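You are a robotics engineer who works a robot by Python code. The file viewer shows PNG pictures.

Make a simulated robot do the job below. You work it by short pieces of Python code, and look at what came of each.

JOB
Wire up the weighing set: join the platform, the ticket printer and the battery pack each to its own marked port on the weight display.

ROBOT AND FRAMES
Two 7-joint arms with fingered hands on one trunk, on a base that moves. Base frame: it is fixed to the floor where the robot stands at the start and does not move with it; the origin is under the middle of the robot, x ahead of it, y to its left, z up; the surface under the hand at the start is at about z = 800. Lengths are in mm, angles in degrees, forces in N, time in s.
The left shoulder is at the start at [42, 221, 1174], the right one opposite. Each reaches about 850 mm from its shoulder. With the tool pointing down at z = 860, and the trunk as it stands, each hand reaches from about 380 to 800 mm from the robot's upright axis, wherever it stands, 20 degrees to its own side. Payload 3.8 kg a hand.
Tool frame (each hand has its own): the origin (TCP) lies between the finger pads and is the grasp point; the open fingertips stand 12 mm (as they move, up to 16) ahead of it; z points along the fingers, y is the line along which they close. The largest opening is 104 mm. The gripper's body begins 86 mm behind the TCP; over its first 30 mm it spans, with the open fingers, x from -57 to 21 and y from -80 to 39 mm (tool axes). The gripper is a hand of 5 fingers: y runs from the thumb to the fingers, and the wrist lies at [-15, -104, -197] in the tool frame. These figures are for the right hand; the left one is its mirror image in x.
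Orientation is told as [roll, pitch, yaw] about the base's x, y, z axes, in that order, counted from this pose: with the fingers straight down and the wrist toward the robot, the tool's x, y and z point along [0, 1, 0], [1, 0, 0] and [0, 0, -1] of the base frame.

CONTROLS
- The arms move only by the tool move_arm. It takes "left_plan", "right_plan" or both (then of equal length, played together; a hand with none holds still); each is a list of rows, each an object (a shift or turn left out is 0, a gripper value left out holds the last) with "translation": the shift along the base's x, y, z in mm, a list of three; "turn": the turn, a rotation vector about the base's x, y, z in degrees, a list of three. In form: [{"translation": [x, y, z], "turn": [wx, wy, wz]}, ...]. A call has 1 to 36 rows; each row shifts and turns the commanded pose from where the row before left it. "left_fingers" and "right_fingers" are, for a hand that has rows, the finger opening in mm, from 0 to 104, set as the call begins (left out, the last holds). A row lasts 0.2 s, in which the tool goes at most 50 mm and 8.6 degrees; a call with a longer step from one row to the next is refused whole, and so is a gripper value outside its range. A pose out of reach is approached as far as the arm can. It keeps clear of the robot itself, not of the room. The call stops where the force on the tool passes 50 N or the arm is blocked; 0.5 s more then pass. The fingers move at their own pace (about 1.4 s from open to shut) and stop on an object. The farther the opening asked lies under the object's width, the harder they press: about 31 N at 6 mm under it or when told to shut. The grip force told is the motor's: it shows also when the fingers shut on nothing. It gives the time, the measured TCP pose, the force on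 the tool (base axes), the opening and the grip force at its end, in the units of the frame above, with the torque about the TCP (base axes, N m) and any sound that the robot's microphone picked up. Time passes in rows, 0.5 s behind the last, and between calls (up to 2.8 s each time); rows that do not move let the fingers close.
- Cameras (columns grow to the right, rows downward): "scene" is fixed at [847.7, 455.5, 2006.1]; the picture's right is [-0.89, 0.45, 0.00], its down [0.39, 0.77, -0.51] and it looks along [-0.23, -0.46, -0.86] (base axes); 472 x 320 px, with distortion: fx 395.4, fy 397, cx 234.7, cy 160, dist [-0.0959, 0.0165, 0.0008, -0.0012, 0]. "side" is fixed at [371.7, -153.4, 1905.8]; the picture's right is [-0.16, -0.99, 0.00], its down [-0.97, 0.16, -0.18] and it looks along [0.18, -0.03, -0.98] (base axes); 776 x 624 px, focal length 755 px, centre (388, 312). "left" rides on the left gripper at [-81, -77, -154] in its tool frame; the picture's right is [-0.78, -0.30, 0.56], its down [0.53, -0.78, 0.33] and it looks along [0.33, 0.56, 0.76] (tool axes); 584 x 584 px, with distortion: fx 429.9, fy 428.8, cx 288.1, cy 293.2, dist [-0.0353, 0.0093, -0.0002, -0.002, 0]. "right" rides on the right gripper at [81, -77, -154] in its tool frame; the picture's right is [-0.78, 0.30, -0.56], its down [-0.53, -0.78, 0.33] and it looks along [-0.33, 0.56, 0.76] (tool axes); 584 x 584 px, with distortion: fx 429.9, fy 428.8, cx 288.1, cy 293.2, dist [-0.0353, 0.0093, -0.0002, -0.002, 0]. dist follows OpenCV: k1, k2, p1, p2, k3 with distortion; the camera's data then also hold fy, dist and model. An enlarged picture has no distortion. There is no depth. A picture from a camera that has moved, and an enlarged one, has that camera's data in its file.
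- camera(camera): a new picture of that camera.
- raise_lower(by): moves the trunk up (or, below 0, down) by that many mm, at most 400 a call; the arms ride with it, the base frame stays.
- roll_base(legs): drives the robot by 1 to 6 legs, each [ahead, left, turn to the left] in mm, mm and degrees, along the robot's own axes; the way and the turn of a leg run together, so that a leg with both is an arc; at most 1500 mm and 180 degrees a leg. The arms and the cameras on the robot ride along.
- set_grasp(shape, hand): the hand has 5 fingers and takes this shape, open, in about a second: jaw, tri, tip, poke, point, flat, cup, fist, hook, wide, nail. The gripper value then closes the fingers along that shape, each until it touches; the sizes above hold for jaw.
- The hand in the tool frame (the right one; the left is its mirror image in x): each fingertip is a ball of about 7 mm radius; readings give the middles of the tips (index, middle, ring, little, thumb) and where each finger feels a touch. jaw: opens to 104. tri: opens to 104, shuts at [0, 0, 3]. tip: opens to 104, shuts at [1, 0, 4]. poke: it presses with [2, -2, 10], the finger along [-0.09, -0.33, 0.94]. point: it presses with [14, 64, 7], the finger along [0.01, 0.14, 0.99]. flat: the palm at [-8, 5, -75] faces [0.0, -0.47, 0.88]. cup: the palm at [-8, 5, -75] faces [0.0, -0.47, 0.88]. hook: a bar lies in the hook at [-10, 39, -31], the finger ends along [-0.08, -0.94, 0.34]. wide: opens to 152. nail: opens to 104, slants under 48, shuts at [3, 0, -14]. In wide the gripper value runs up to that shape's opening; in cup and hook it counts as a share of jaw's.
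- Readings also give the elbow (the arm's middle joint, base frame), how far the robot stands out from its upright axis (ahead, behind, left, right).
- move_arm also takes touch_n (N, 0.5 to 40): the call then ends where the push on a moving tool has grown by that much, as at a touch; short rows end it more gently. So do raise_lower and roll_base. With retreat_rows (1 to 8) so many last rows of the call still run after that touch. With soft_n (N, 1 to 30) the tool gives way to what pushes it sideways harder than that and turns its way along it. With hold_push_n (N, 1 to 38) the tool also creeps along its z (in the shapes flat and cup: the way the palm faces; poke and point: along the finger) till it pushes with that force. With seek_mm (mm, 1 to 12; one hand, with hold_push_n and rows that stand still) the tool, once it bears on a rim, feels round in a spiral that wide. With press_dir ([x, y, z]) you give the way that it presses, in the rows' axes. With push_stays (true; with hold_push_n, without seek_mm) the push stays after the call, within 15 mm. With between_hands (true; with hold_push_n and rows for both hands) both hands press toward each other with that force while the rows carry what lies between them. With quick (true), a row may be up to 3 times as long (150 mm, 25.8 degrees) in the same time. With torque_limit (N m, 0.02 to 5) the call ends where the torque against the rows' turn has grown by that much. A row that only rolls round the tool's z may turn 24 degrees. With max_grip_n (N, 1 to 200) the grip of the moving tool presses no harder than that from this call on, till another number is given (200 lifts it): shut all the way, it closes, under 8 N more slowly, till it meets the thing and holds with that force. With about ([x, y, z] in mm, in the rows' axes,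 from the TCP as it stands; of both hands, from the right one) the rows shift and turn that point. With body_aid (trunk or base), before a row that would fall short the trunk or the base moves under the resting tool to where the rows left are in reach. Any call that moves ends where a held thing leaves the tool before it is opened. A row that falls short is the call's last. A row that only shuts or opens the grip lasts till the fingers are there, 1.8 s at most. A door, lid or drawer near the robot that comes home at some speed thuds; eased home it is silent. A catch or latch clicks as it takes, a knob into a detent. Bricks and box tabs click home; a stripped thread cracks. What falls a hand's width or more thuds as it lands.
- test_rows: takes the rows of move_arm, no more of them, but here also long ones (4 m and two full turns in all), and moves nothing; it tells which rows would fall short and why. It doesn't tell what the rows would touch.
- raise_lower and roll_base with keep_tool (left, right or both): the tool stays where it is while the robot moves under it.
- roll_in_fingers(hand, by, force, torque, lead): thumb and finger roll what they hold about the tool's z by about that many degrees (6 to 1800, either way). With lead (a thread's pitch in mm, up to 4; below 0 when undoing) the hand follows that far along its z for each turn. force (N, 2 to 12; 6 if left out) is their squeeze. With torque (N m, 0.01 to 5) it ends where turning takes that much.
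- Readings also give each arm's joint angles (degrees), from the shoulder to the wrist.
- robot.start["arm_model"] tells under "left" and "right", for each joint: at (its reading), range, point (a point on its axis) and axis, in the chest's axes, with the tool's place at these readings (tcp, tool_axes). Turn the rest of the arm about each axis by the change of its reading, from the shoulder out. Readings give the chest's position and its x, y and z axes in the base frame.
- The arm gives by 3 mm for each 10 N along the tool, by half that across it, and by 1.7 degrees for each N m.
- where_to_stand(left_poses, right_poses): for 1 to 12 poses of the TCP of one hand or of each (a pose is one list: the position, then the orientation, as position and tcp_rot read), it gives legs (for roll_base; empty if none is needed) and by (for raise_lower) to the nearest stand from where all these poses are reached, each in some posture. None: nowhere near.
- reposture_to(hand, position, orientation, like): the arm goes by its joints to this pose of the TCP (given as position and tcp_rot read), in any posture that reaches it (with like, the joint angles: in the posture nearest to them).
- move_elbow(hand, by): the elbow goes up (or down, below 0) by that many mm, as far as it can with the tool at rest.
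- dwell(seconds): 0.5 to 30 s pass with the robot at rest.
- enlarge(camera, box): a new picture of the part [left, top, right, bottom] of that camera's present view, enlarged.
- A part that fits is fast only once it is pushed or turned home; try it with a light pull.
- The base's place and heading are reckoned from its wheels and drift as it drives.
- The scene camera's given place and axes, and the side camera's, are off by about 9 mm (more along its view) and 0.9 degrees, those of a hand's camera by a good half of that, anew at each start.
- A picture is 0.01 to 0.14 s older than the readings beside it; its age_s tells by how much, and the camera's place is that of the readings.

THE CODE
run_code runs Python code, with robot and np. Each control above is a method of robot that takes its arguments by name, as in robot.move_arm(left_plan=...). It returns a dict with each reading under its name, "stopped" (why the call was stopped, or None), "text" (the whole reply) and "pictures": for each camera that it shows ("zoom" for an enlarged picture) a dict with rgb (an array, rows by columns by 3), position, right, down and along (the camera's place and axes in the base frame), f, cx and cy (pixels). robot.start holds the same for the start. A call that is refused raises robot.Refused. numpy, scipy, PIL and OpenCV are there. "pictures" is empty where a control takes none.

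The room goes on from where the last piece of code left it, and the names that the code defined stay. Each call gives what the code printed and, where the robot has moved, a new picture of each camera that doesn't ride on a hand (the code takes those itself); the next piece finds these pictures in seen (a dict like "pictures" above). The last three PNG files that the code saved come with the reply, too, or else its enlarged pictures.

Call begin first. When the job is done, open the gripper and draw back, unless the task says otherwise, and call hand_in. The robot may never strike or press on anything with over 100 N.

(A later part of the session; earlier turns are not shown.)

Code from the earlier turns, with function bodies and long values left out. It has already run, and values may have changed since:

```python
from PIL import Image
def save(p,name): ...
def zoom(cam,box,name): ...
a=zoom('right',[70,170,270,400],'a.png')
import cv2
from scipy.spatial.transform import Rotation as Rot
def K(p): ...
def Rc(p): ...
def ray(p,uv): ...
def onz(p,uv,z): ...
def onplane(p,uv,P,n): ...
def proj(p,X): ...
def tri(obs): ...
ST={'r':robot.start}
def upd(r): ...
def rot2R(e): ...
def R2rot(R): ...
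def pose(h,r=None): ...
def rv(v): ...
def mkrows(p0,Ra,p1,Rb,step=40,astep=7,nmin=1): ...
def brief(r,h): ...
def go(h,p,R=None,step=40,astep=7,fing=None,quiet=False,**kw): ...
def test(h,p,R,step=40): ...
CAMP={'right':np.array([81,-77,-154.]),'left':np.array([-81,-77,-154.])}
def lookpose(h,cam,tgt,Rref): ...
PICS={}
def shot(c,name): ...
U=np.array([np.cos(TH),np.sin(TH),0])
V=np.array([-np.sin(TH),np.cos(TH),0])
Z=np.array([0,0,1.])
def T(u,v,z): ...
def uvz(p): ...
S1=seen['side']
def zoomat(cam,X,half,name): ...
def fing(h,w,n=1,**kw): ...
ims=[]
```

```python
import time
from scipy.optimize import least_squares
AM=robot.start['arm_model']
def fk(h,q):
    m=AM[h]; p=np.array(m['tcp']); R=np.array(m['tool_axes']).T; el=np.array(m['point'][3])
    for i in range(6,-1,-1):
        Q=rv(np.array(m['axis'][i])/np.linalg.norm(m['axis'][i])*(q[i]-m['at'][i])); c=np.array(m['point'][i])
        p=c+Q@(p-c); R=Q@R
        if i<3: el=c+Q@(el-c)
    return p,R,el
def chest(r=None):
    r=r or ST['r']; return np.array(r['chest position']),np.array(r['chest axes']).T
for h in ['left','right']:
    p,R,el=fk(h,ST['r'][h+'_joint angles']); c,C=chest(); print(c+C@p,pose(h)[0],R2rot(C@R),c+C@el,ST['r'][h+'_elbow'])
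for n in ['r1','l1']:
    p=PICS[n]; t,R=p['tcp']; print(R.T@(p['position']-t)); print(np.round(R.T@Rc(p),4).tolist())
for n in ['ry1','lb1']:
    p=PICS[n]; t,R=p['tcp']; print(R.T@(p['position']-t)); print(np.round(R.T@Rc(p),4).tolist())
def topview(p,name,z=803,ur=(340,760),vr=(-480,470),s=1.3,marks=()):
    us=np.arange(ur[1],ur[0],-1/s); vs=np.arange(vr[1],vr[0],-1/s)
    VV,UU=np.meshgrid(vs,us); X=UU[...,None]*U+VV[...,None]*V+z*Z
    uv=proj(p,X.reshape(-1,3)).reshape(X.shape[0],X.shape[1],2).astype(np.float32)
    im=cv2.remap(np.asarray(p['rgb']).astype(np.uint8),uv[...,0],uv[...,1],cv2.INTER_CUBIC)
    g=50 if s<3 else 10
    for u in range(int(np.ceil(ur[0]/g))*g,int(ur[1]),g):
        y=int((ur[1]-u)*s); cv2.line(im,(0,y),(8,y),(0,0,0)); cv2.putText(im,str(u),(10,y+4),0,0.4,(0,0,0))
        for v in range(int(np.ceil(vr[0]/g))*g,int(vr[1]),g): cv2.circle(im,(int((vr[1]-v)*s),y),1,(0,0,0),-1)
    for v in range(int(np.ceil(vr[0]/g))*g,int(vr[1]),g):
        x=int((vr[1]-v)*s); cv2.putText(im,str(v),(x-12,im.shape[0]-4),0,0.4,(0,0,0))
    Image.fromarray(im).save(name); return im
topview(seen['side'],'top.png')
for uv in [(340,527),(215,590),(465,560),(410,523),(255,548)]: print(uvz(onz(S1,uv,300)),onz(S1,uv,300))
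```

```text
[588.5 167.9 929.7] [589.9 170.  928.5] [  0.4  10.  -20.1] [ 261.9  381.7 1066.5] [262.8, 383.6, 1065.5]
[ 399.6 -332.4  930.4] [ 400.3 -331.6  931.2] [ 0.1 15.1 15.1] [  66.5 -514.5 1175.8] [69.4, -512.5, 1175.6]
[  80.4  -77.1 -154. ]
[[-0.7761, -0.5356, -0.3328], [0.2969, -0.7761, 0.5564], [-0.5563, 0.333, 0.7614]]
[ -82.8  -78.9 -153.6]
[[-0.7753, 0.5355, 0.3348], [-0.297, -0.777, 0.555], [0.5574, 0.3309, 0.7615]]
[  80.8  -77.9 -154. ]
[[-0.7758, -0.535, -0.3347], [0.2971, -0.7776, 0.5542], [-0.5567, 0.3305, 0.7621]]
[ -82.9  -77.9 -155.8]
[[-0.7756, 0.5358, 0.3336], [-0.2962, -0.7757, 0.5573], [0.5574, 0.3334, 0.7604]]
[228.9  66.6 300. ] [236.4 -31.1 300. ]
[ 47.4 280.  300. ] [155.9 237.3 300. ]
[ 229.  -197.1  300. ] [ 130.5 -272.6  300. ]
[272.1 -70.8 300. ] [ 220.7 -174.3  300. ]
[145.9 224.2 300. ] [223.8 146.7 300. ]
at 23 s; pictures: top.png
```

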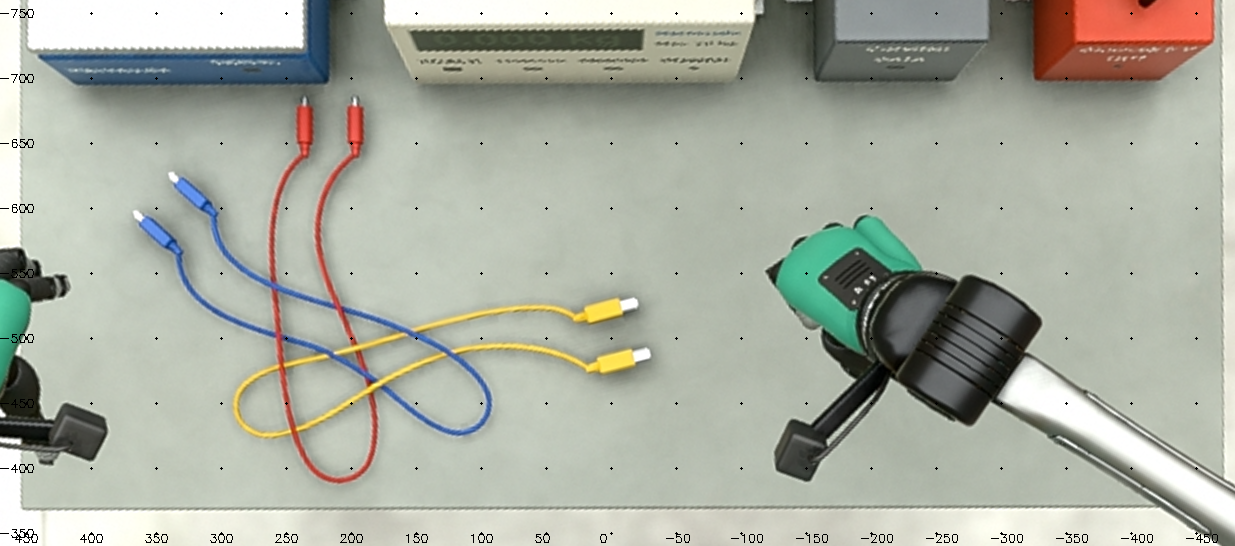

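```python
def gripR(h,az,th):
    # az: direction of plug tip in table frame (deg, 0 = toward devices, + = left); th: tilt of fingers toward the plug tip
    d=np.cos(np.radians(az))*U+np.sin(np.radians(az))*V; l=np.cross(Z,d)
    z=-Z*np.cos(np.radians(th))+d*np.sin(np.radians(th)); y=l if h=='left' else -l
    return np.array([np.cross(y,z),y,z]).T
def ik(h,p,R,q0,base=(0,0,0),dz=0):
    c,C=chest(robot.start); B=rv([0,0,base[2]]); c=B@(c+dz*Z)+np.array([base[0],base[1],0]); C=B@C
    pc=C.T@(p-c); Rch=C.T@R; rg=np.array(AM[h]['range']); mid=rg.mean(1); hw=(rg[:,1]-rg[:,0])/2
    def f(q):
        a,b,_=fk(h,q); return np.r_[a-pc,3*Rot.from_matrix(b@Rch.T).as_rotvec(degrees=True),1.5*((q-mid)/hw)**3]
    s=least_squares(f,np.clip(q0,rg[:,0]+1,rg[:,1]-1),bounds=(rg[:,0],rg[:,1]),max_nfev=60)
    return s.x,np.linalg.norm(s.fun[:6]),np.min(np.minimum(s.x-rg[:,0],rg[:,1]-s.x)),c+C@fk(h,s.x)[2]
for h in ['left','right']:
  for v in [265,115,-5,-210,-380]:
    for th in [25,45]:
        q,e,m,el=ik(h,T(670,v,845),gripR(h,0,th),np.array(AM[h]['at']))
        print(h,v,th,q,round(e,1),round(m),el)
print(test('left',T(660,197,900),gripR('left',0,35)))
print(test('left',T(660,115,850),gripR('left',0,35)))
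```

```text
left 265 25 [ 78.7 -21.9 -78.5  11.1  23.7 -64.2 123.3] 14.4 1 [ 293.1   84.9 1099. ]
left 265 45 [ 64.3 -10.2 -62.6  38.2  -9.9 -66.5 141. ] 0.0 13 [ 290.3  143.5 1033.8]
left 115 25 [ 77.6 -23.  -90.   30.1  30.  -73.  137.5] 40.6 0 [ 287.2   79.6 1089.7]
left 115 45 [ 71.7 -23.  -89.9  32.1  11.5 -70.2 155.5] 18.5 0 [ 277.3   79.6 1065.1]
left -5 25 [ 75.1 -23.  -90.   42.4  27.2 -72.7 145. ] 82.5 0 [ 283.2   79.6 1079. ]
left -5 45 [ 68.8 -23.  -90.   43.8   8.3 -70.4 158.9] 64.1 0 [ 271.6   79.6 1053.4]
left -210 25 [ 69.1 -23.  -90.   54.9  21.8 -61.7 152.4] 182.0 0 [ 272.2   79.6 1054.7]
left -210 45 [ 63.  -23.  -90.   55.2   3.  -59.4 161.3] 168.2 0 [ 258.4   79.6 1031.1]
left -380 25 [ 62.8 -23.  -90.   60.4  16.2 -50.7 155.4] 285.4 0 [ 257.8   79.6 1030.3]
left -380 45 [ 57.6 -23.  -90.   60.3  -1.6 -48.6 161.6] 274.6 0 [ 243.9   79.6 1011.2]
right 265 25 [  82.2  -20.3  -94.5   11.  -132.8   81.3  -23.6] 64.9 3 [ 298.7  -92.5 1105.5]
right 265 45 [  79.   -23.  -107.8   11.1 -135.9   79.    -7.9] 52.9 0 [ 286.9  -81.3 1086.8]
right 115 25 [  84.8   -7.4 -107.8   21.1 -118.4   93.   -24.1] 0.1 16 [ 321.9 -155.8 1106. ]
right 115 45 [  86.7   -0.2 -116.9   44.3 -126.    93.6    3.6] 0.0 21 [ 329.1 -194.  1110. ]
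right -5 25 [  88.8   26.  -105.4   67.1 -123.3   97.9  -12.1] 0.2 17 [ 315.3 -323.4 1128.5]
right -5 45 [  94.9   23.8 -122.9   76.9 -127.7   93.4   13.4] 0.0 22 [ 320.3 -316.5 1149.1]
right -210 25 [  87.4   60.8 -103.6   91.1 -133.4   91.1  -18.9] 0.1 24 [ 208.  -462.2 1139.6]
right -210 45 [  87.2   62.7 -112.    99.7 -150.7   89.2    4. ] 0.0 13 [ 198.  -468.3 1136.6]
right -380 25 [  67.9   81.3  -83.5   90.5 -139.5   77.3  -34. ] 0.0 24 [ 109.5 -505.5 1140.9]
right -380 45 [  52.    85.4  -76.5   99.1 -159.7   70.9   -7.4] 0.0 4 [  85.9 -509.9 1141.2]
every row is in reach
left fingertips at the last pose, as now bent (base frame): [[714.0, -35.0, 904.0], [702.0, -29.0, 893.0], [688.0, -22.0, 887.0], [666.0, -15.0, 894.0], [662.0, -140.0, 901.0]]
left hand would fall short: row 13, 14 (row 13: joint 2 at its end (1 is at the shoulder); short by 3.0 mm and 1.0 degrees; the last pose is in reach with the trunk moved by -200.0 mm; with body_aid the robot looks for a place from which the rows are in reach)
left fingertips at the last pose, as now bent (base frame): [[681.0, -111.0, 853.0], [669.0, -105.0, 843.0], [654.0, -97.0, 836.0], [632.0, -91.0, 843.0], [628.0, -216.0, 851.0]]
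at 23 s; pictures: scene, side
```

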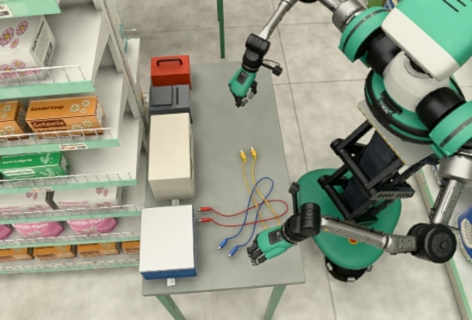

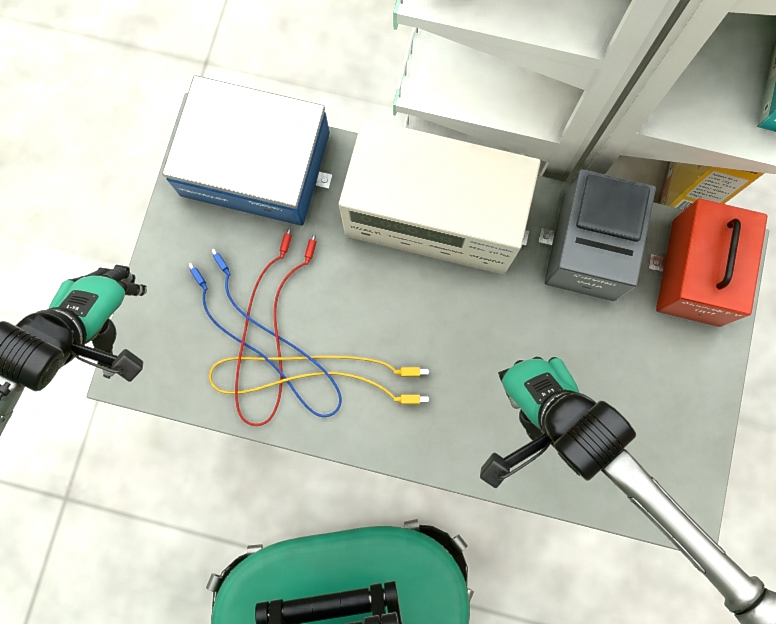

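```python
upd(robot.set_grasp(shape='tip',hand='right')); upd(robot.set_grasp(shape='tip',hand='left'))
fing('left',30); fing('right',30)
Pf=T(695,0,0)
PORT={'SIGNAL':onplane(PICS['l1'],(208,146),Pf,U),'SCALE':onplane(a,(122,160),Pf,U),'COMP':onplane(a,(209,268),Pf,U),'PRINTER':onplane(a,(293,374),Pf,U),'POWER':onplane(a,(375,478),Pf,U),'DATA':onplane(PICS['r1'],(133,95),Pf,U),'OUT':onplane(PICS['r1'],(269,249),Pf,U)}
for k in PORT: print(k,uvz(PORT[k]))
print(uvz(onplane(PICS['l1'],(342,29),Pf,U)))
def rect(p,C,e1,e2,w,h,s):
    xs=(np.arange(int(w*s))+0.5)/s-w/2; ys=(np.arange(int(h*s))+0.5)/s-h/2
    XX,YY=np.meshgrid(xs,ys); X=C+XX[...,None]*e1+YY[...,None]*e2
    uv=proj(p,X.reshape(-1,3)).reshape(X.shape[0],X.shape[1],2).astype(np.float32)
    return cv2.remap(np.asarray(p['rgb']).astype(np.uint8),uv[...,0],uv[...,1],cv2.INTER_CUBIC)
def handmask(h,uv):
    x,y=uv
    if h=='left': x=576-x
    return cv2.pointPolygonTest(np.array([[240,330],[300,230],[390,185],[450,190],[600,290],[600,600],[480,600],[430,470],[310,490],[230,430]],np.float32),(float(x),float(y)),False)>=0
VIEWS=[]
def view(h,pts):
    r=robot.camera(camera=h); p=r['pictures'][h]; p['hand']=h; out={'full':p,'hand':h,'z':{},'tips':ST['r'][h+'_fingertips']}
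    for k,X in pts.items():
        if (X-p['position'])@p['along']<50: continue
        uv=proj(p,X)
        if min(uv)<25 or max(uv)>559 or handmask(h,uv): continue
        half=48; cx=int(min(max(uv[0],half),584-half)); cy=int(min(max(uv[1],half),584-half))
        out['z'][k]=robot.enlarge(camera=h,box=[cx-half,cy-half,cx+half,cy+half])['pictures']['zoom']
    VIEWS.append(out); print(h,list(out['z'])); return out
for p,R in [(T(540,-120,920),rot2R([0,-10,-5])),(T(560,-330,920),rot2R([0,-10,-20])),(T(560,-330,930),rot2R([0,-10,-60])),(T(600,-300,900),gripR('right',0,35)),(T(610,-40,880),gripR('right',0,40)),(T(600,60,900),gripR('right',10,45)),(T(560,20,930),rot2R([0,-15,-50]))]:
    r=go('right',p,R)
    if r['stopped']: break
    upd(robot.dwell(seconds=0.7)); view('right',PORT)
Image.fromarray(np.vstack([np.hstack([VIEWS[i]['full']['rgb'] for i in (1,2,3)]),np.hstack([VIEWS[i]['full']['rgb'] for i in (4,5,6)])]).astype(np.uint8)).save('a.png')
```

```text
SIGNAL [695.  281.8 841.5]
SCALE [695.  114.7 874.1]
COMP [695.   58.3 876.6]
PRINTER [695.    2.8 878.2]
POWER [695.  -52.5 879.4]
DATA [ 695.  -211.   857.7]
OUT [ 695.  -364.4  859.9]
[695.  135.2 844.8]
right t 30.7 pos [446.5, -327.0, 920.8] rot [0.1, -9.9, -5.0] F [0.0, -0.1, -0.3] T [0.0, -0.02, 0.01] w 29.6 g 0.0 J [39.6, 96.8, -50.3, 134.4, -143.5, 47.3, -110.1] stop: None
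right ['SCALE', 'COMP', 'PRINTER', 'POWER']
right t 33.2 pos [381.1, -527.2, 920.4] rot [0.2, -10.0, -20.0] F [0.6, 0.5, 0.4] T [0.01, -0.02, -0.02] w 29.6 g 0.1 J [41.3, 121.8, -67.3, 122.9, -142.8, 19.3, -102.4] stop: None
right ['DATA']
right t 35.4 pos [380.6, -528.7, 930.8] rot [0.0, -10.3, -60.0] F [-0.9, -0.1, 0.0] T [0.0, -0.05, 0.03] w 29.6 g 0.0 J [46.4, 109.0, -60.1, 127.8, -140.7, 69.3, -76.7] stop: None
right ['OUT']
right t 38.3 pos [427.1, -514.0, 901.1] rot [35.2, 0.2, -113.8] F [0.9, -0.5, 0.3] T [-0.03, 0.01, 0.01] w 29.6 g 0.0 J [46.9, 88.5, -61.0, 119.6, -147.3, 92.3, -15.0] stop: None
right ['OUT']
right t 41.0 pos [545.9, -284.3, 879.1] rot [39.8, 0.3, -113.6] F [0.1, 0.7, -0.8] T [-0.05, -0.01, 0.03] w 29.5 g 0.0 J [76.2, 41.2, -89.6, 97.8, -147.3, 113.5, 0.8] stop: None
right ['PRINTER', 'POWER', 'DATA', 'OUT']
right t 42.9 pos [570.2, -185.2, 901.6] rot [45.0, -0.3, -103.6] F [-0.4, -0.2, -0.3] T [0.0, -0.02, 0.01] w 29.5 g 0.1 J [90.5, 27.0, -106.2, 94.6, -139.2, 109.2, 8.5] stop: None
right ['SCALE', 'COMP', 'PRINTER', 'POWER', 'DATA', 'OUT']
right t 46.0 pos [522.8, -208.6, 930.5] rot [0.1, -14.9, -50.1] F [0.7, -0.9, -0.4] T [-0.02, 0.04, -0.02] w 29.5 g 0.0 J [113.5, 36.2, -122.4, 111.9, -127.7, 95.5, -51.3] stop: None
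right ['SCALE', 'COMP', 'PRINTER', 'POWER']
at 47 s; pictures: scene, side, a.png
```

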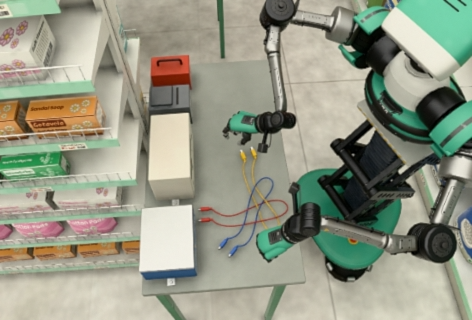

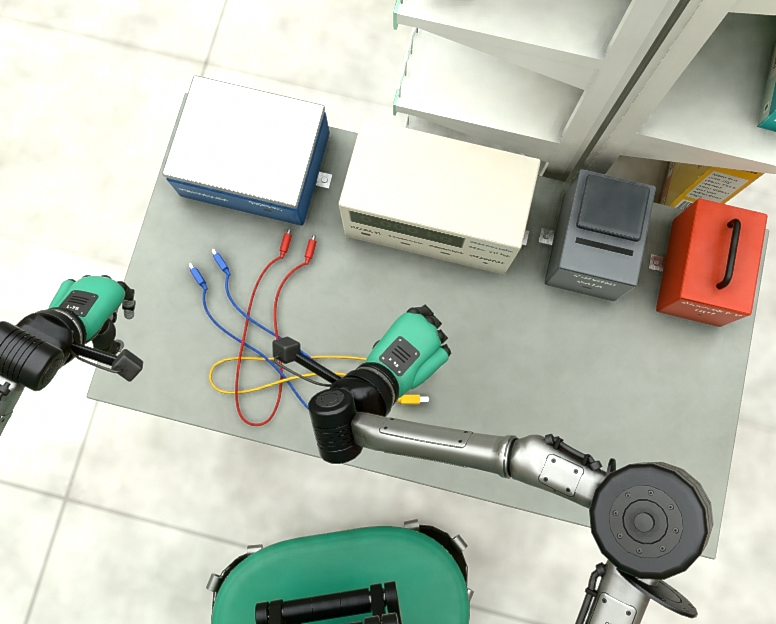

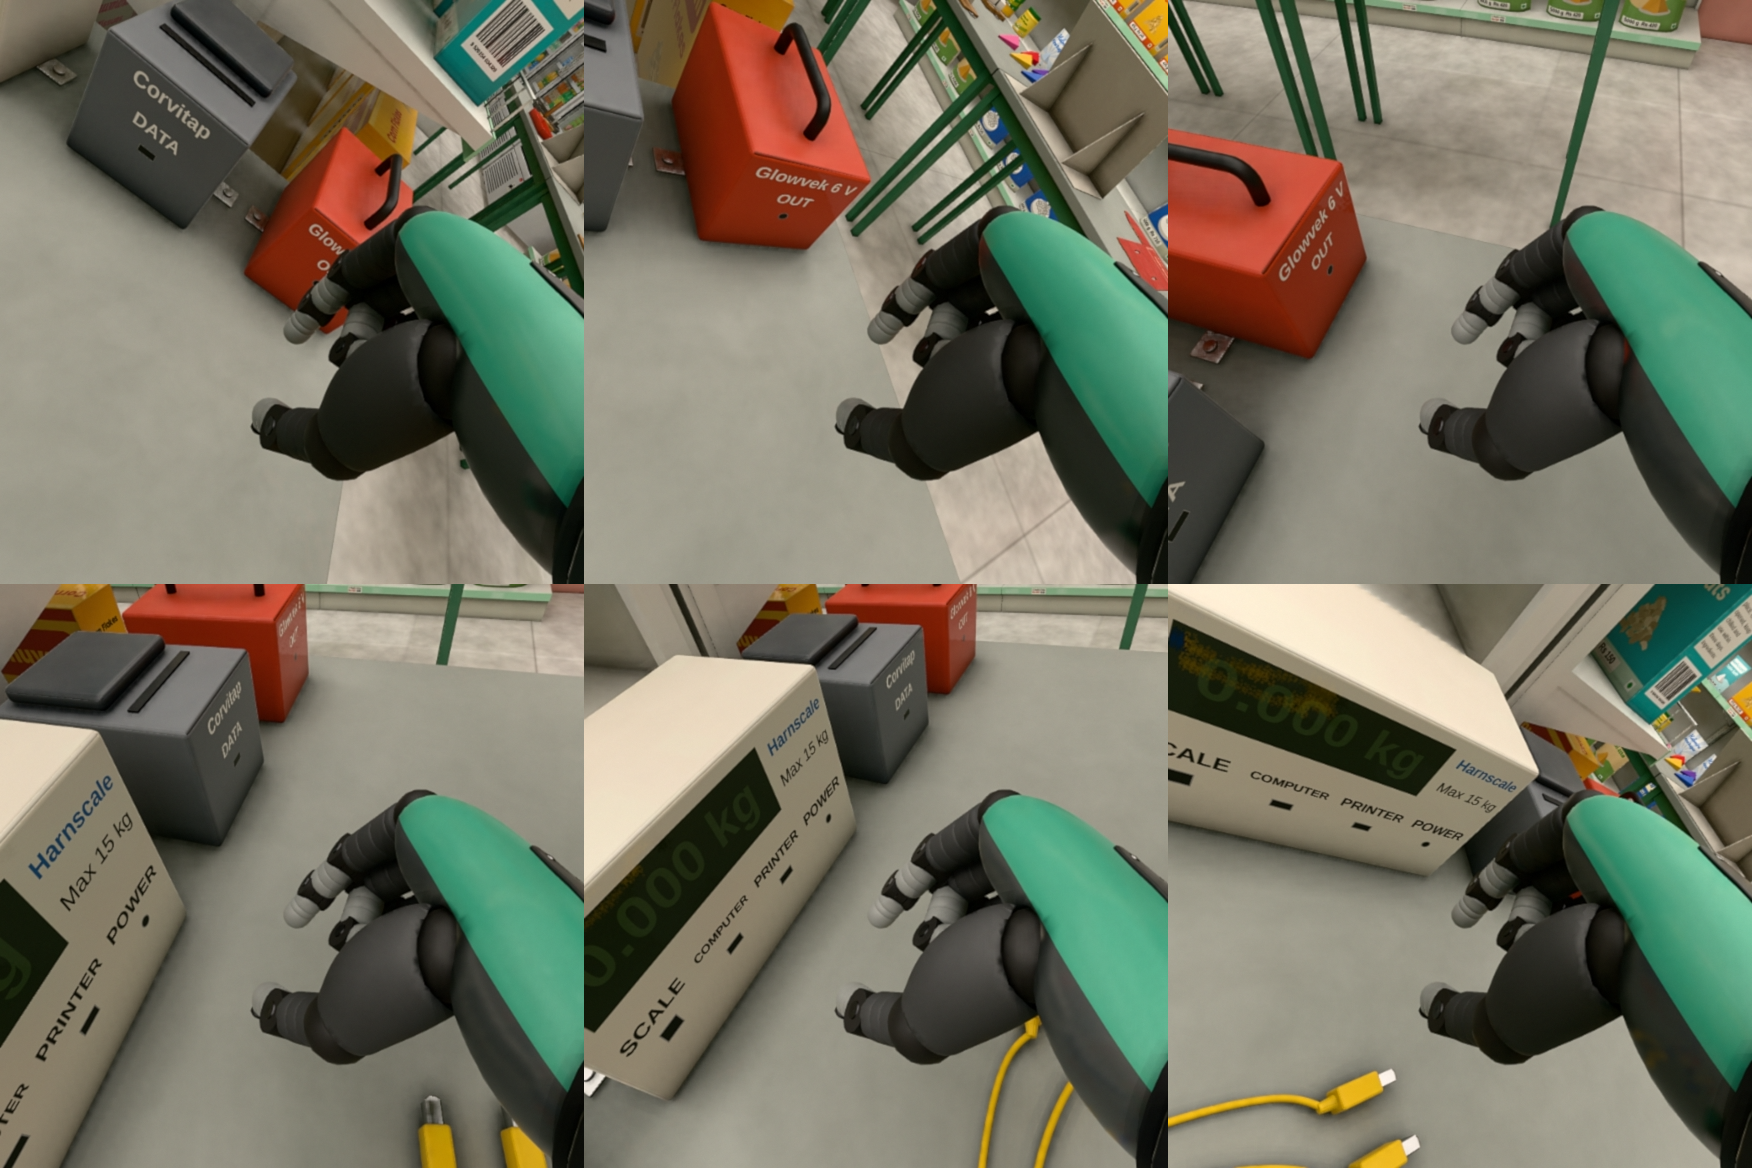

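```python
F=lambda i:VIEWS[i]['full']
obs={'DATA':[(F(1),(147,153)),(F(4),(237,177)),(PICS['r1'],(133,95))],'OUT':[(F(2),(199,216)),(F(3),(162,270)),(PICS['r1'],(269,249))],
'PRINTER':[(F(4),(89,436)),(F(5),(202,290)),(F(6),(193,243)),(a,(293,374))],'POWER':[(F(4),(145,337)),(F(5),(244,234)),(F(6),(257,260)),(a,(375,478))],
'COMP':[(F(5),(151,360)),(F(6),(113,220)),(a,(209,268))],'SCALE':[(F(5),(88,444)),(F(6),(11,194)),(a,(122,160))]}
for k in obs:
    X,e=tri(obs[k]); PORT[k]=X; print(k,uvz(X),e)
go('right',T(540,-230,950),rot2R([0,-10,-30])); upd(robot.dwell(seconds=0.7)); view('right',PORT)
n0=len(VIEWS)
for p,R in [(T(560,340,920),rot2R([0,-10,-40])),(T(560,200,930),rot2R([0,-10,-30])),(T(580,200,930),rot2R([0,-10,10])),(T(600,230,900),gripR('left',0,40)),(T(600,140,900),gripR('left',0,50)),(T(560,100,930),rot2R([0,-15,0]))]:
    r=go('left',p,R)
    if r['stopped']: break
    upd(robot.dwell(seconds=0.7)); view('left',PORT)
Image.fromarray(np.vstack([np.hstack([VIEWS[n0+i]['full']['rgb'] for i in (0,1,2)]),np.hstack([VIEWS[n0+i]['full']['rgb'] for i in (3,4,5)])]).astype(np.uint8)).save('a.png')
```

```text
DATA [ 709.4 -207.6  844.8] [2.2, 3.3, 1.3]
OUT [ 707.7 -368.7  849.9] [1.2, 1.4, 0.6]
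PRINTER [707.8   2.2 843.9] [2.4, 2.4, 0.8, 4.0]
POWER [707.9 -57.  844.7] [2.6, 2.5, 1.1, 3.9]
COMP [708.   62.6 843.8] [3.5, 0.9, 2.9]
SCALE [707.4 122.2 843. ] [2.7, 0.9, 2.8]
right t 48.6 pos [402.0, -424.6, 947.1] rot [-0.2, -10.2, -30.1] F [0.5, 0.8, -0.6] T [0.0, -0.02, -0.03] w 29.5 g 0.1 J [116.5, 110.3, -118.2, 137.9, -144.7, 67.5, -111.2] stop: None
right ['POWER', 'DATA']
left t 50.8 pos [650.6, 85.0, 920.7] rot [0.1, -10.1, -39.7] F [-0.4, 0.2, -0.7] T [0.0, 0.0, -0.05] w 29.9 g 0.1 J [63.1, 29.9, -51.1, 77.6, 61.7, -55.1, -6.4] stop: None
left ['SIGNAL', 'SCALE']
left t 52.8 pos [593.2, -39.8, 931.0] rot [-0.1, -10.0, -30.4] F [0.8, -0.2, 0.3] T [0.01, -0.04, 0.0] w 29.9 g 0.1 J [62.7, 19.5, -58.1, 90.3, 35.9, -64.2, 28.4] stop: None
left ['SCALE', 'COMP', 'PRINTER']
left t 55.2 pos [610.7, -49.2, 929.0] rot [0.1, -10.0, 10.3] F [0.2, 0.7, -0.1] T [-0.02, -0.02, -0.01] w 29.9 g 0.0 J [64.3, 2.7, -60.2, 78.5, 7.2, -88.4, 65.4] stop: None
left ['SIGNAL', 'SCALE']
left t 58.4 pos [641.0, -29.1, 899.5] rot [-39.8, -0.2, 66.3] F [1.2, -0.3, -0.1] T [-0.02, 0.02, 0.04] w 29.9 g 0.0 J [55.9, -1.6, -57.1, 72.1, -11.7, -90.8, 129.5] stop: None
left ['SIGNAL']
left t 60.2 pos [605.6, -112.4, 900.3] rot [-50.2, 0.0, 66.5] F [0.2, -0.2, 0.5] T [0.0, -0.03, 0.0] w 29.9 g 0.0 J [63.3, -6.8, -77.0, 68.6, -6.1, -92.6, 152.6] stop: None
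left ['SIGNAL', 'SCALE', 'COMP']
left t 63.6 pos [554.0, -134.1, 931.7] rot [-0.1, -14.8, 0.1] F [-0.4, 0.4, 0.4] T [-0.01, 0.0, 0.03] w 29.9 g 0.0 J [84.3, 2.0, -90.0, 83.9, 26.3, -82.7, 86.5] stop: None
left ['SCALE', 'COMP', 'PRINTER']
at 64 s; pictures: scene, side, a.png
```

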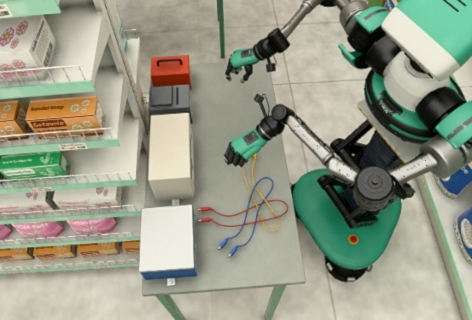

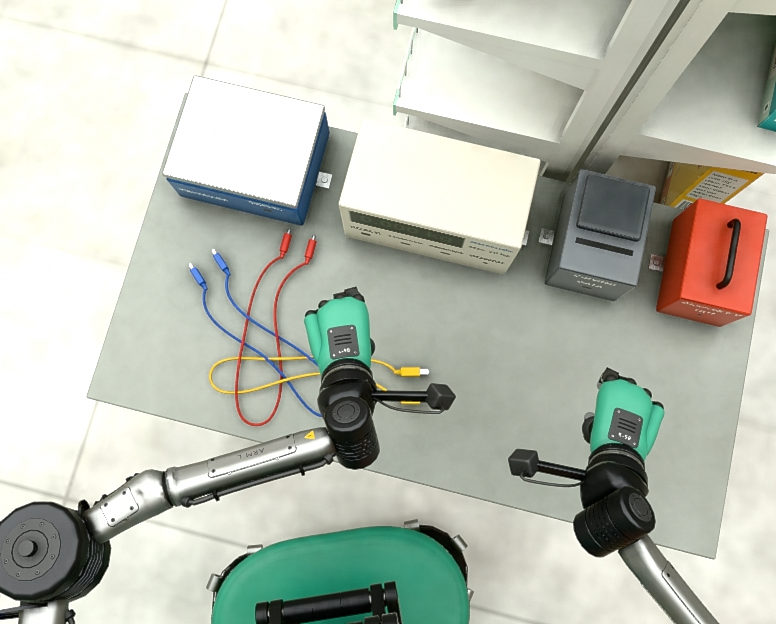

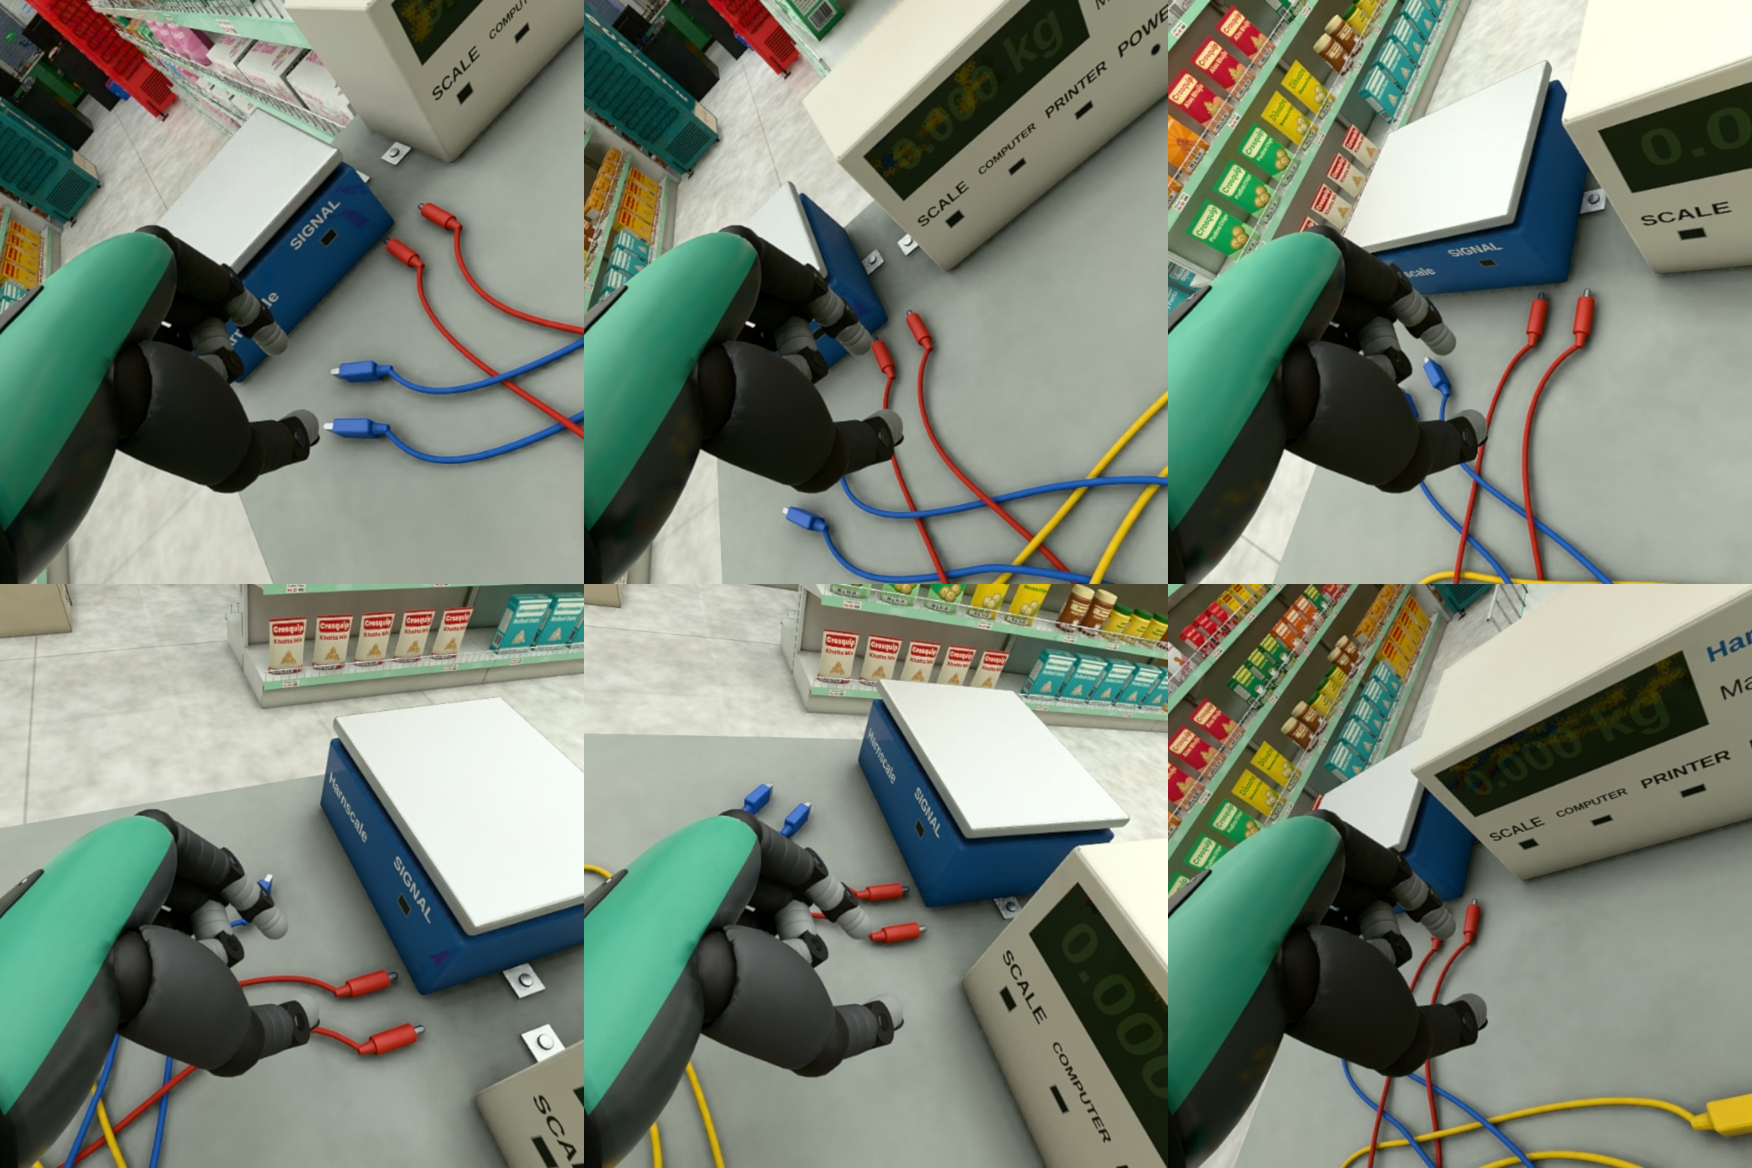

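```python
seeds={}
def sd(i,**k):
    for n,uv in k.items(): seeds[(i,n)]=uv
sd(1,DATA=(147,153));sd(2,OUT=(199,216));sd(3,OUT=(162,270));sd(4,PRINTER=(89,436),POWER=(145,337),DATA=(237,177),OUT=(297,73))
sd(5,SCALE=(88,444),COMP=(151,360),PRINTER=(202,290),POWER=(244,234),DATA=(322,130));sd(6,COMP=(113,220),PRINTER=(193,243),POWER=(257,260))
sd(8,SIGNAL=(328,238),SCALE=(464,93),COMP=(521,31));sd(9,SCALE=(370,218),COMP=(433,167),PRINTER=(499,110),POWER=(571,49));sd(10,SIGNAL=(319,263),SCALE=(524,233))
sd(11,SIGNAL=(404,322));sd(12,SIGNAL=(337,246),SCALE=(424,415),COMP=(475,517));sd(13,SCALE=(360,260),COMP=(434,236),PRINTER=(525,206))
VIEWS.append({'full':PICS['r1'],'hand':'right','z':{}}); sd(14,DATA=(133,95),OUT=(269,249))
VIEWS.append({'full':PICS['l1'],'hand':'left','z':{}}); sd(15,SIGNAL=(208,146),SCALE=(342,29))
for i in (0,7):
    for k in VIEWS[i]['z']: seeds[(i,k)]=tuple(proj(F(i),PORT[k]))
def blob(p,uv,half=18,up=6,chan=None):
    im=np.asarray(p['rgb']).astype(np.float32); g=im.max(2) 
    xs=uv[0]+(np.arange(2*half*up)+.5)/up-half; ys=uv[1]+(np.arange(2*half*up)+.5)/up-half
    XX,YY=np.meshgrid(xs.astype(np.float32),ys.astype(np.float32))
    c=cv2.remap(g,XX,YY,cv2.INTER_CUBIC,borderMode=cv2.BORDER_REPLICATE); rgb=cv2.remap(im,XX,YY,cv2.INTER_CUBIC,borderMode=cv2.BORDER_REPLICATE).clip(0,255).astype(np.uint8)
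    n=half*up; k=int(n*0.4); cs=cv2.GaussianBlur(c,(0,0),n/20)
    sub=cs[n-k:n+k,n-k:n+k]; iy,ix=np.unravel_index(sub.argmin(),sub.shape); iy+=n-k; ix+=n-k
    thr=(cs[iy,ix]+np.median(c))/2
    _,lab=cv2.connectedComponents((c<thr).astype(np.uint8)); m=(lab==lab[iy,ix])
    cont,_=cv2.findContours(m.astype(np.uint8),cv2.RETR_EXTERNAL,cv2.CHAIN_APPROX_NONE)
    m=np.zeros(m.shape,np.uint8); cv2.fillPoly(m,[cv2.convexHull(cont[0])],1); m=m>0
    cv2.drawContours(rgb,cont,-1,(0,255,0),1)
    return np.array([XX[m].mean(),YY[m].mean()]),rgb
OBS=[];th=[]
for (i,k),uv in sorted(seeds.items()):
    c,im=blob(F(i),uv); im=cv2.resize(im,(144,144)); cv2.putText(im,f'{i}{k}',(2,12),0,0.45,(255,255,0)); th.append(im); OBS.append((i,k,c))
while len(th)%10: th.append(th[0]*0)
Image.fromarray(np.vstack([np.hstack(th[j:j+10]) for j in range(0,len(th),10)])).save('a.png')
```

```text
at 64 s; pictures: a.png
```

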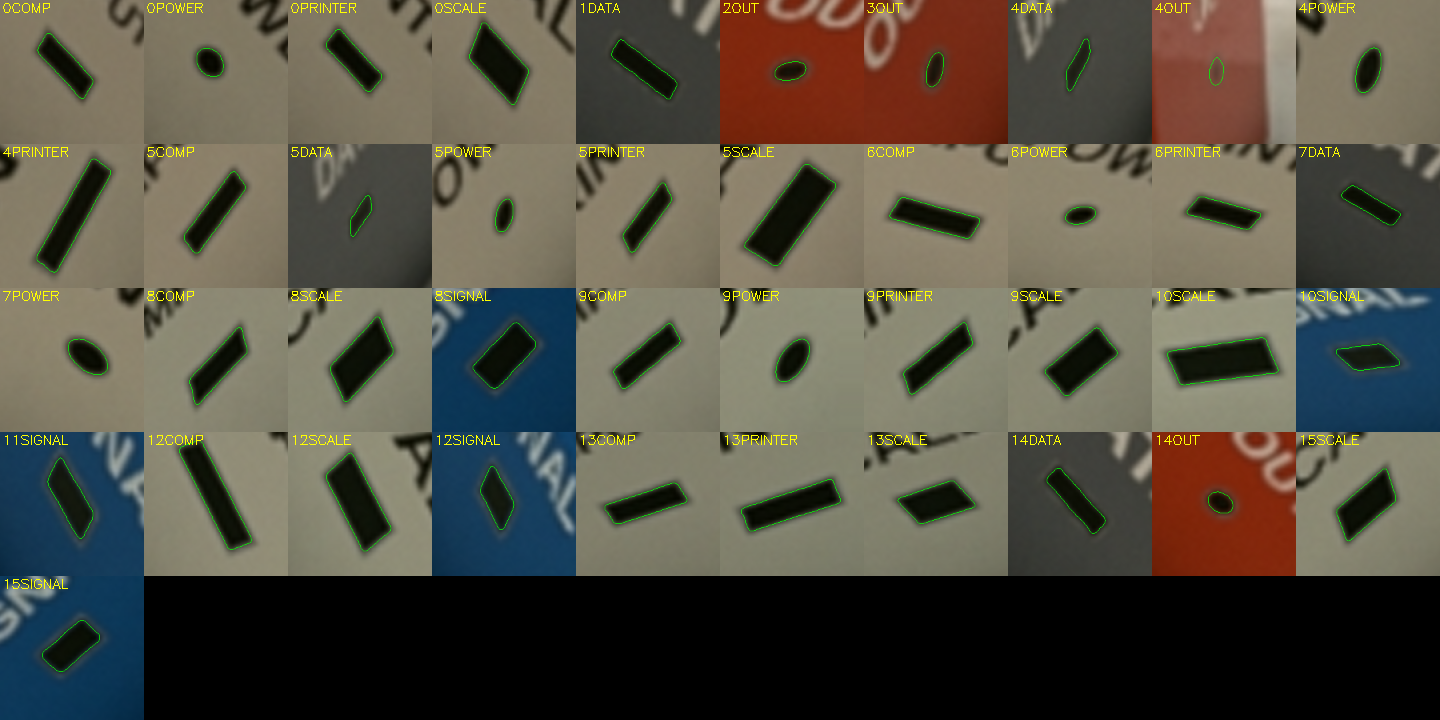

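```python
PORT['SIGNAL']=T(708,282,830)
names=list(PORT)
def corr(p,e):
    q=dict(p); R=Rc(p); q['position']=np.array(p['position'])+R@e[:3]; R2=R@rv(e[3:6]); q['right'],q['down'],q['along']=R2.T; return q
def BA(OBS,extra=None):
    vs=sorted(set(o[0] for o in OBS)); nP=len(names)*3
    def f(x):
        P={n:x[3*i:3*i+3] for i,n in enumerate(names)}; E={'left':x[nP:nP+6],'right':x[nP+6:nP+12]}
        res=[]; cams={}
        for j,i in enumerate(vs):
            d=x[nP+12+6*j:nP+18+6*j]; cams[i]=corr(F(i),E[VIEWS[i]['hand']]+d); res+=[d[:3]/0.8,d[3:]/0.15]
        for i,k,uv in OBS: res.append((proj(cams[i],P[k])-uv)/0.3)
        for h in E: res+=[E[h][:3]/5,E[h][3:]/0.5]
        if extra: res+=extra(E,P)
        return np.concatenate(res)
    x0=np.r_[np.concatenate([PORT[n] for n in names]),np.zeros(12+6*len(vs))]
    s=least_squares(f,x0); cov=np.linalg.inv(s.jac.T@s.jac); sd_=np.sqrt(np.diag(cov)); x=s.x
    print('chi2',2*s.cost,len(s.fun)-len(x))
    for i,n in enumerate(names): print(n,uvz(x[3*i:3*i+3]),sd_[3*i:3*i+3])
    print('left',np.round(x[nP:nP+6],2).tolist(),np.round(sd_[nP:nP+6],2).tolist());print('right',np.round(x[nP+6:nP+12],2).tolist(),np.round(sd_[nP+6:nP+12],2).tolist())
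    print(np.round(x[nP+12:].reshape(-1,6).std(0),2).tolist())
    return {n:x[3*i:3*i+3] for i,n in enumerate(names)},{'left':x[nP:nP+6],'right':x[nP+6:nP+12]}
PORT,CE=BA(OBS)
RCT={'right':np.array([[-0.7759,-0.5355,-0.3335],[0.2967,-0.7767,0.5556],[-0.5566,0.3322,0.7615]])}
RCT['left']=RCT['right']*np.array([[1,-1,-1],[-1,1,1],[-1,1,1]])
def toolcam(p,h,e=None):
    q=dict(p); q['position']=CAMP[h]; q['right'],q['down'],q['along']=RCT[h].T
    return corr(q,CE[h] if e is None else e)
ims=[]
for h in ['left','right']:
    tips=np.array(ST['r'][h+'_fingertips']); print(tips[[0,4]])
    box=[220,300,370,450] if h=='left' else [210,300,360,450]
    z=robot.enlarge(camera=h,box=box)['pictures']['zoom']; PICS['tipz'+h]=z; q=toolcam(z,h); im=np.asarray(z['rgb']).astype(np.uint8).copy()
    for t in tips[[0,4]]:
        uv=proj(q,t); rad=7*q['f']/((t-q['position'])@q['along']); cv2.circle(im,tuple(int(round(v)) for v in uv),int(rad),(255,0,0),1); print(uv,rad)
    ims.append(im)
Image.fromarray(np.hstack(ims)).save('a.png')
```

```text
chi2 17.105733684882534 61
SIGNAL [701.  276.3 843.7] [1.1 0.6 1.6]
SCALE [703.4 126.2 844. ] [0.9 0.6 1.4]
COMP [704.3  66.1 844.1] [0.9 0.7 1.4]
PRINTER [705.4   6.  844.2] [0.9 0.7 1.4]
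POWER [706.4 -54.1 844.3] [0.8 0.7 1.5]
DATA [ 709.1 -204.3  844.4] [0.9 0.9 1.8]
OUT [ 712.1 -369.4  844.1] [1.1 1.7 2.4]
left [2.1, -2.63, -6.89, 0.38, 0.07, -0.0] [1.34, 1.26, 1.21, 0.19, 0.22, 0.15]
right [0.71, 3.13, -4.45, 0.24, -0.4, -0.15] [1.32, 1.28, 1.22, 0.21, 0.24, 0.13]
[0.21, 0.32, 0.26, 0.06, 0.04, 0.03]
[[  0.8  21.3   4.1]
 [  0.4 -23.4   2.7]]
[208.7 163.6] 55.523664130055764
[317.1 498.1] 63.49595490765722
[[  0.   21.6   4.5]
 [ -0.1 -23.8   2.4]]
[340.  111.2] 56.10828799463638
[230.3 449.2] 64.47771381211624
at 64 s; pictures: a.png
```

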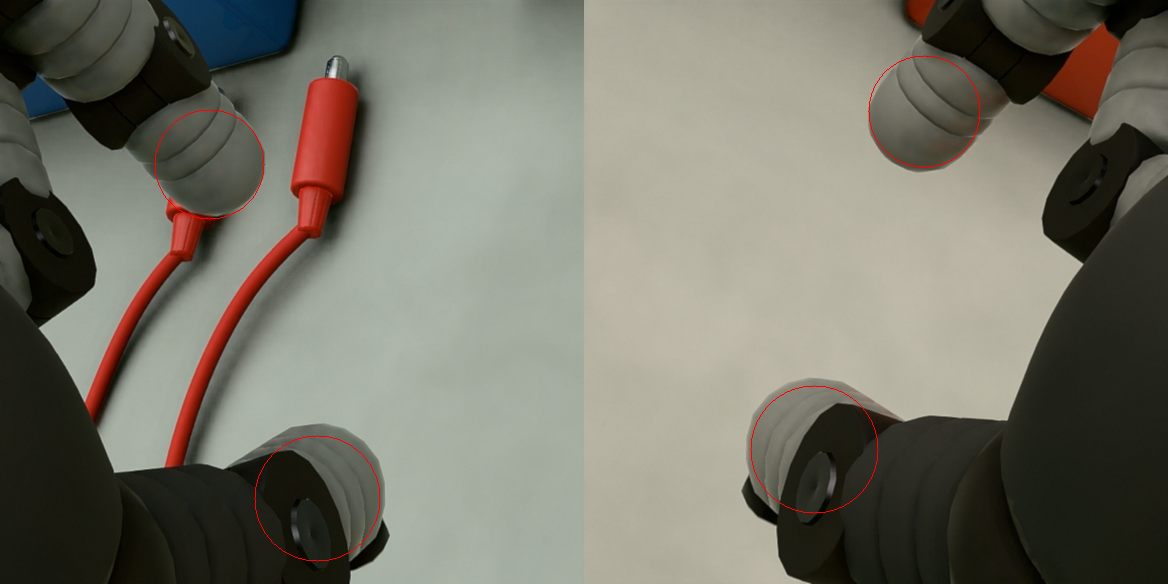

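```python
PP=np.array([PORT[n] for n in names]); d=np.linalg.svd(PP[:,:2]-PP[:,:2].mean(0))[2][0]; d*=np.sign(d[1])
V=np.r_[d,0]; U=np.cross(V,Z); print(np.degrees(np.arctan2(U[1],U[0])))
for n in names: print(n,np.round(uvz(PORT[n]),2).tolist())
def cal(p,h): return corr(p,CE[h])
def cshot(h):
    p=robot.camera(camera=h)['pictures'][h]; q=cal(p,h); q['raw']=p; q['hand']=h; return q
def czoom(h,X,half=48,full=None):
    p=full or cshot(h); uv=proj(p,X); cx=int(min(max(uv[0],half),584-half)); cy=int(min(max(uv[1],half),584-half))
    z=robot.enlarge(camera=h,box=[cx-half,cy-half,cx+half,cy+half])['pictures']['zoom']; q=cal(z,h); q['raw']=z; q['hand']=h; return q
def tcp_from(p):
    h=p['hand']; raw=p['raw']; R=Rc(raw)@RCT[h].T; return np.array(raw['position'])-R@CAMP[h],R
go('right',T(520,-200,840),rot2R([0,0,-30]),fing=18)
r=go('right',T(520,-200,800),rot2R([0,0,-30]),step=2,touch_n=2)
print(r['text'])
```

```text
-22.710435135305733
SIGNAL [705.66, 264.15, 843.67]
SCALE [705.43, 114.03, 844.01]
COMP [705.33, 53.88, 844.13]
PRINTER [705.4, -6.19, 844.19]
POWER [705.4, -66.32, 844.29]
DATA [705.43, -216.56, 844.38]
OUT [705.6, -381.64, 844.1]
right t 65.4 pos [399.7, -385.1, 840.6] rot [-0.2, 0.5, -29.8] F [0.4, 0.5, -0.4] T [-0.02, 0.03, 0.0] w 17.3 g 0.0 J [107.5, 94.9, -127.3, 129.7, -147.1, 61.7, -95.6] stop: None
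right t 69.3 pos [404.3, -386.9, 812.2] rot [0.6, 0.1, -29.8] F [-1.7, -0.4, 1.1] T [0.03, 0.03, 0.03] w 18.6 g 0.0 J [104.2, 91.3, -129.3, 126.2, -151.5, 57.6, -90.0] stop: stopped in row 17 (right hand): the force on the tool changed by as much as was asked; the commanded pose now lies on the row's line, as far along as the tool got
   right_touch [None, None, None, None, [3.8, -21.2, 12.3]]
t: 69.3
left_position: [553.5, -133.8, 931.3]
left_tcp_rot: [-0.2, -14.7, 0.4]
left_contact_force: [-0.7, 0.0, -0.4]
left_ft_torque: [0.0, 0.0, -0.04]
left_grip_width: 29.9
left_grasp_force: 0.0
left_shape: tip
left_fingertips: [[0.8, 21.3, 4.1], [8.8, -4.0, -46.4], [25.2, -7.3, -54.4], [36.7, -7.4, -62.3], [0.4, -23.4, 2.7]]
left_joint angles: [84.2, 2.1, -90.0, 84.0, 26.1, -82.8, 86.8]
left_elbow: [328.6, 200.2, 1111.1]
right_position: [404.3, -386.9, 812.2]
right_tcp_rot: [0.6, 0.1, -29.8]
right_contact_force: [-1.7, -0.4, 1.1]
right_ft_torque: [0.03, 0.03, 0.03]
right_grip_width: 18.6
right_grasp_force: 0.0
right_shape: tip
right_fingertips: [[-0.3, 14.9, 2.6], [-9.5, -2.7, -46.6], [-25.6, -6.9, -54.9], [-37.3, -8.0, -62.1], [-0.9, -16.3, 3.1]]
right_touch: [-, -, -, -, [3.8, -21.2, 12.3]]
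right_joint angles: [104.2, 91.3, -129.3, 126.2, -151.5, 57.6, -90.0]
right_elbow: [60.3, -514.7, 1156.1]
right joints allow a turn about the tool's z of: [300.0, -40.0]
trunk travel left (down, up): [-250.0, 207.0]
robot x, y, heading: [0.2, -2.6, 0.2]
stands out: [593.0, 317.0, 295.0, 580.0]
chest position: [3.5, -0.5, 1176.3]
chest axes: [[0.9936, 0.0, -0.1131], [0.0, 1.0, 0.0001], [0.1131, -0.0001, 0.9936]]
stopped in row 17 (right hand): the force on the tool changed by as much as was asked; the commanded pose now lies on the row's line, as far along as the tool got
at 69 s; pictures: scene, side
```

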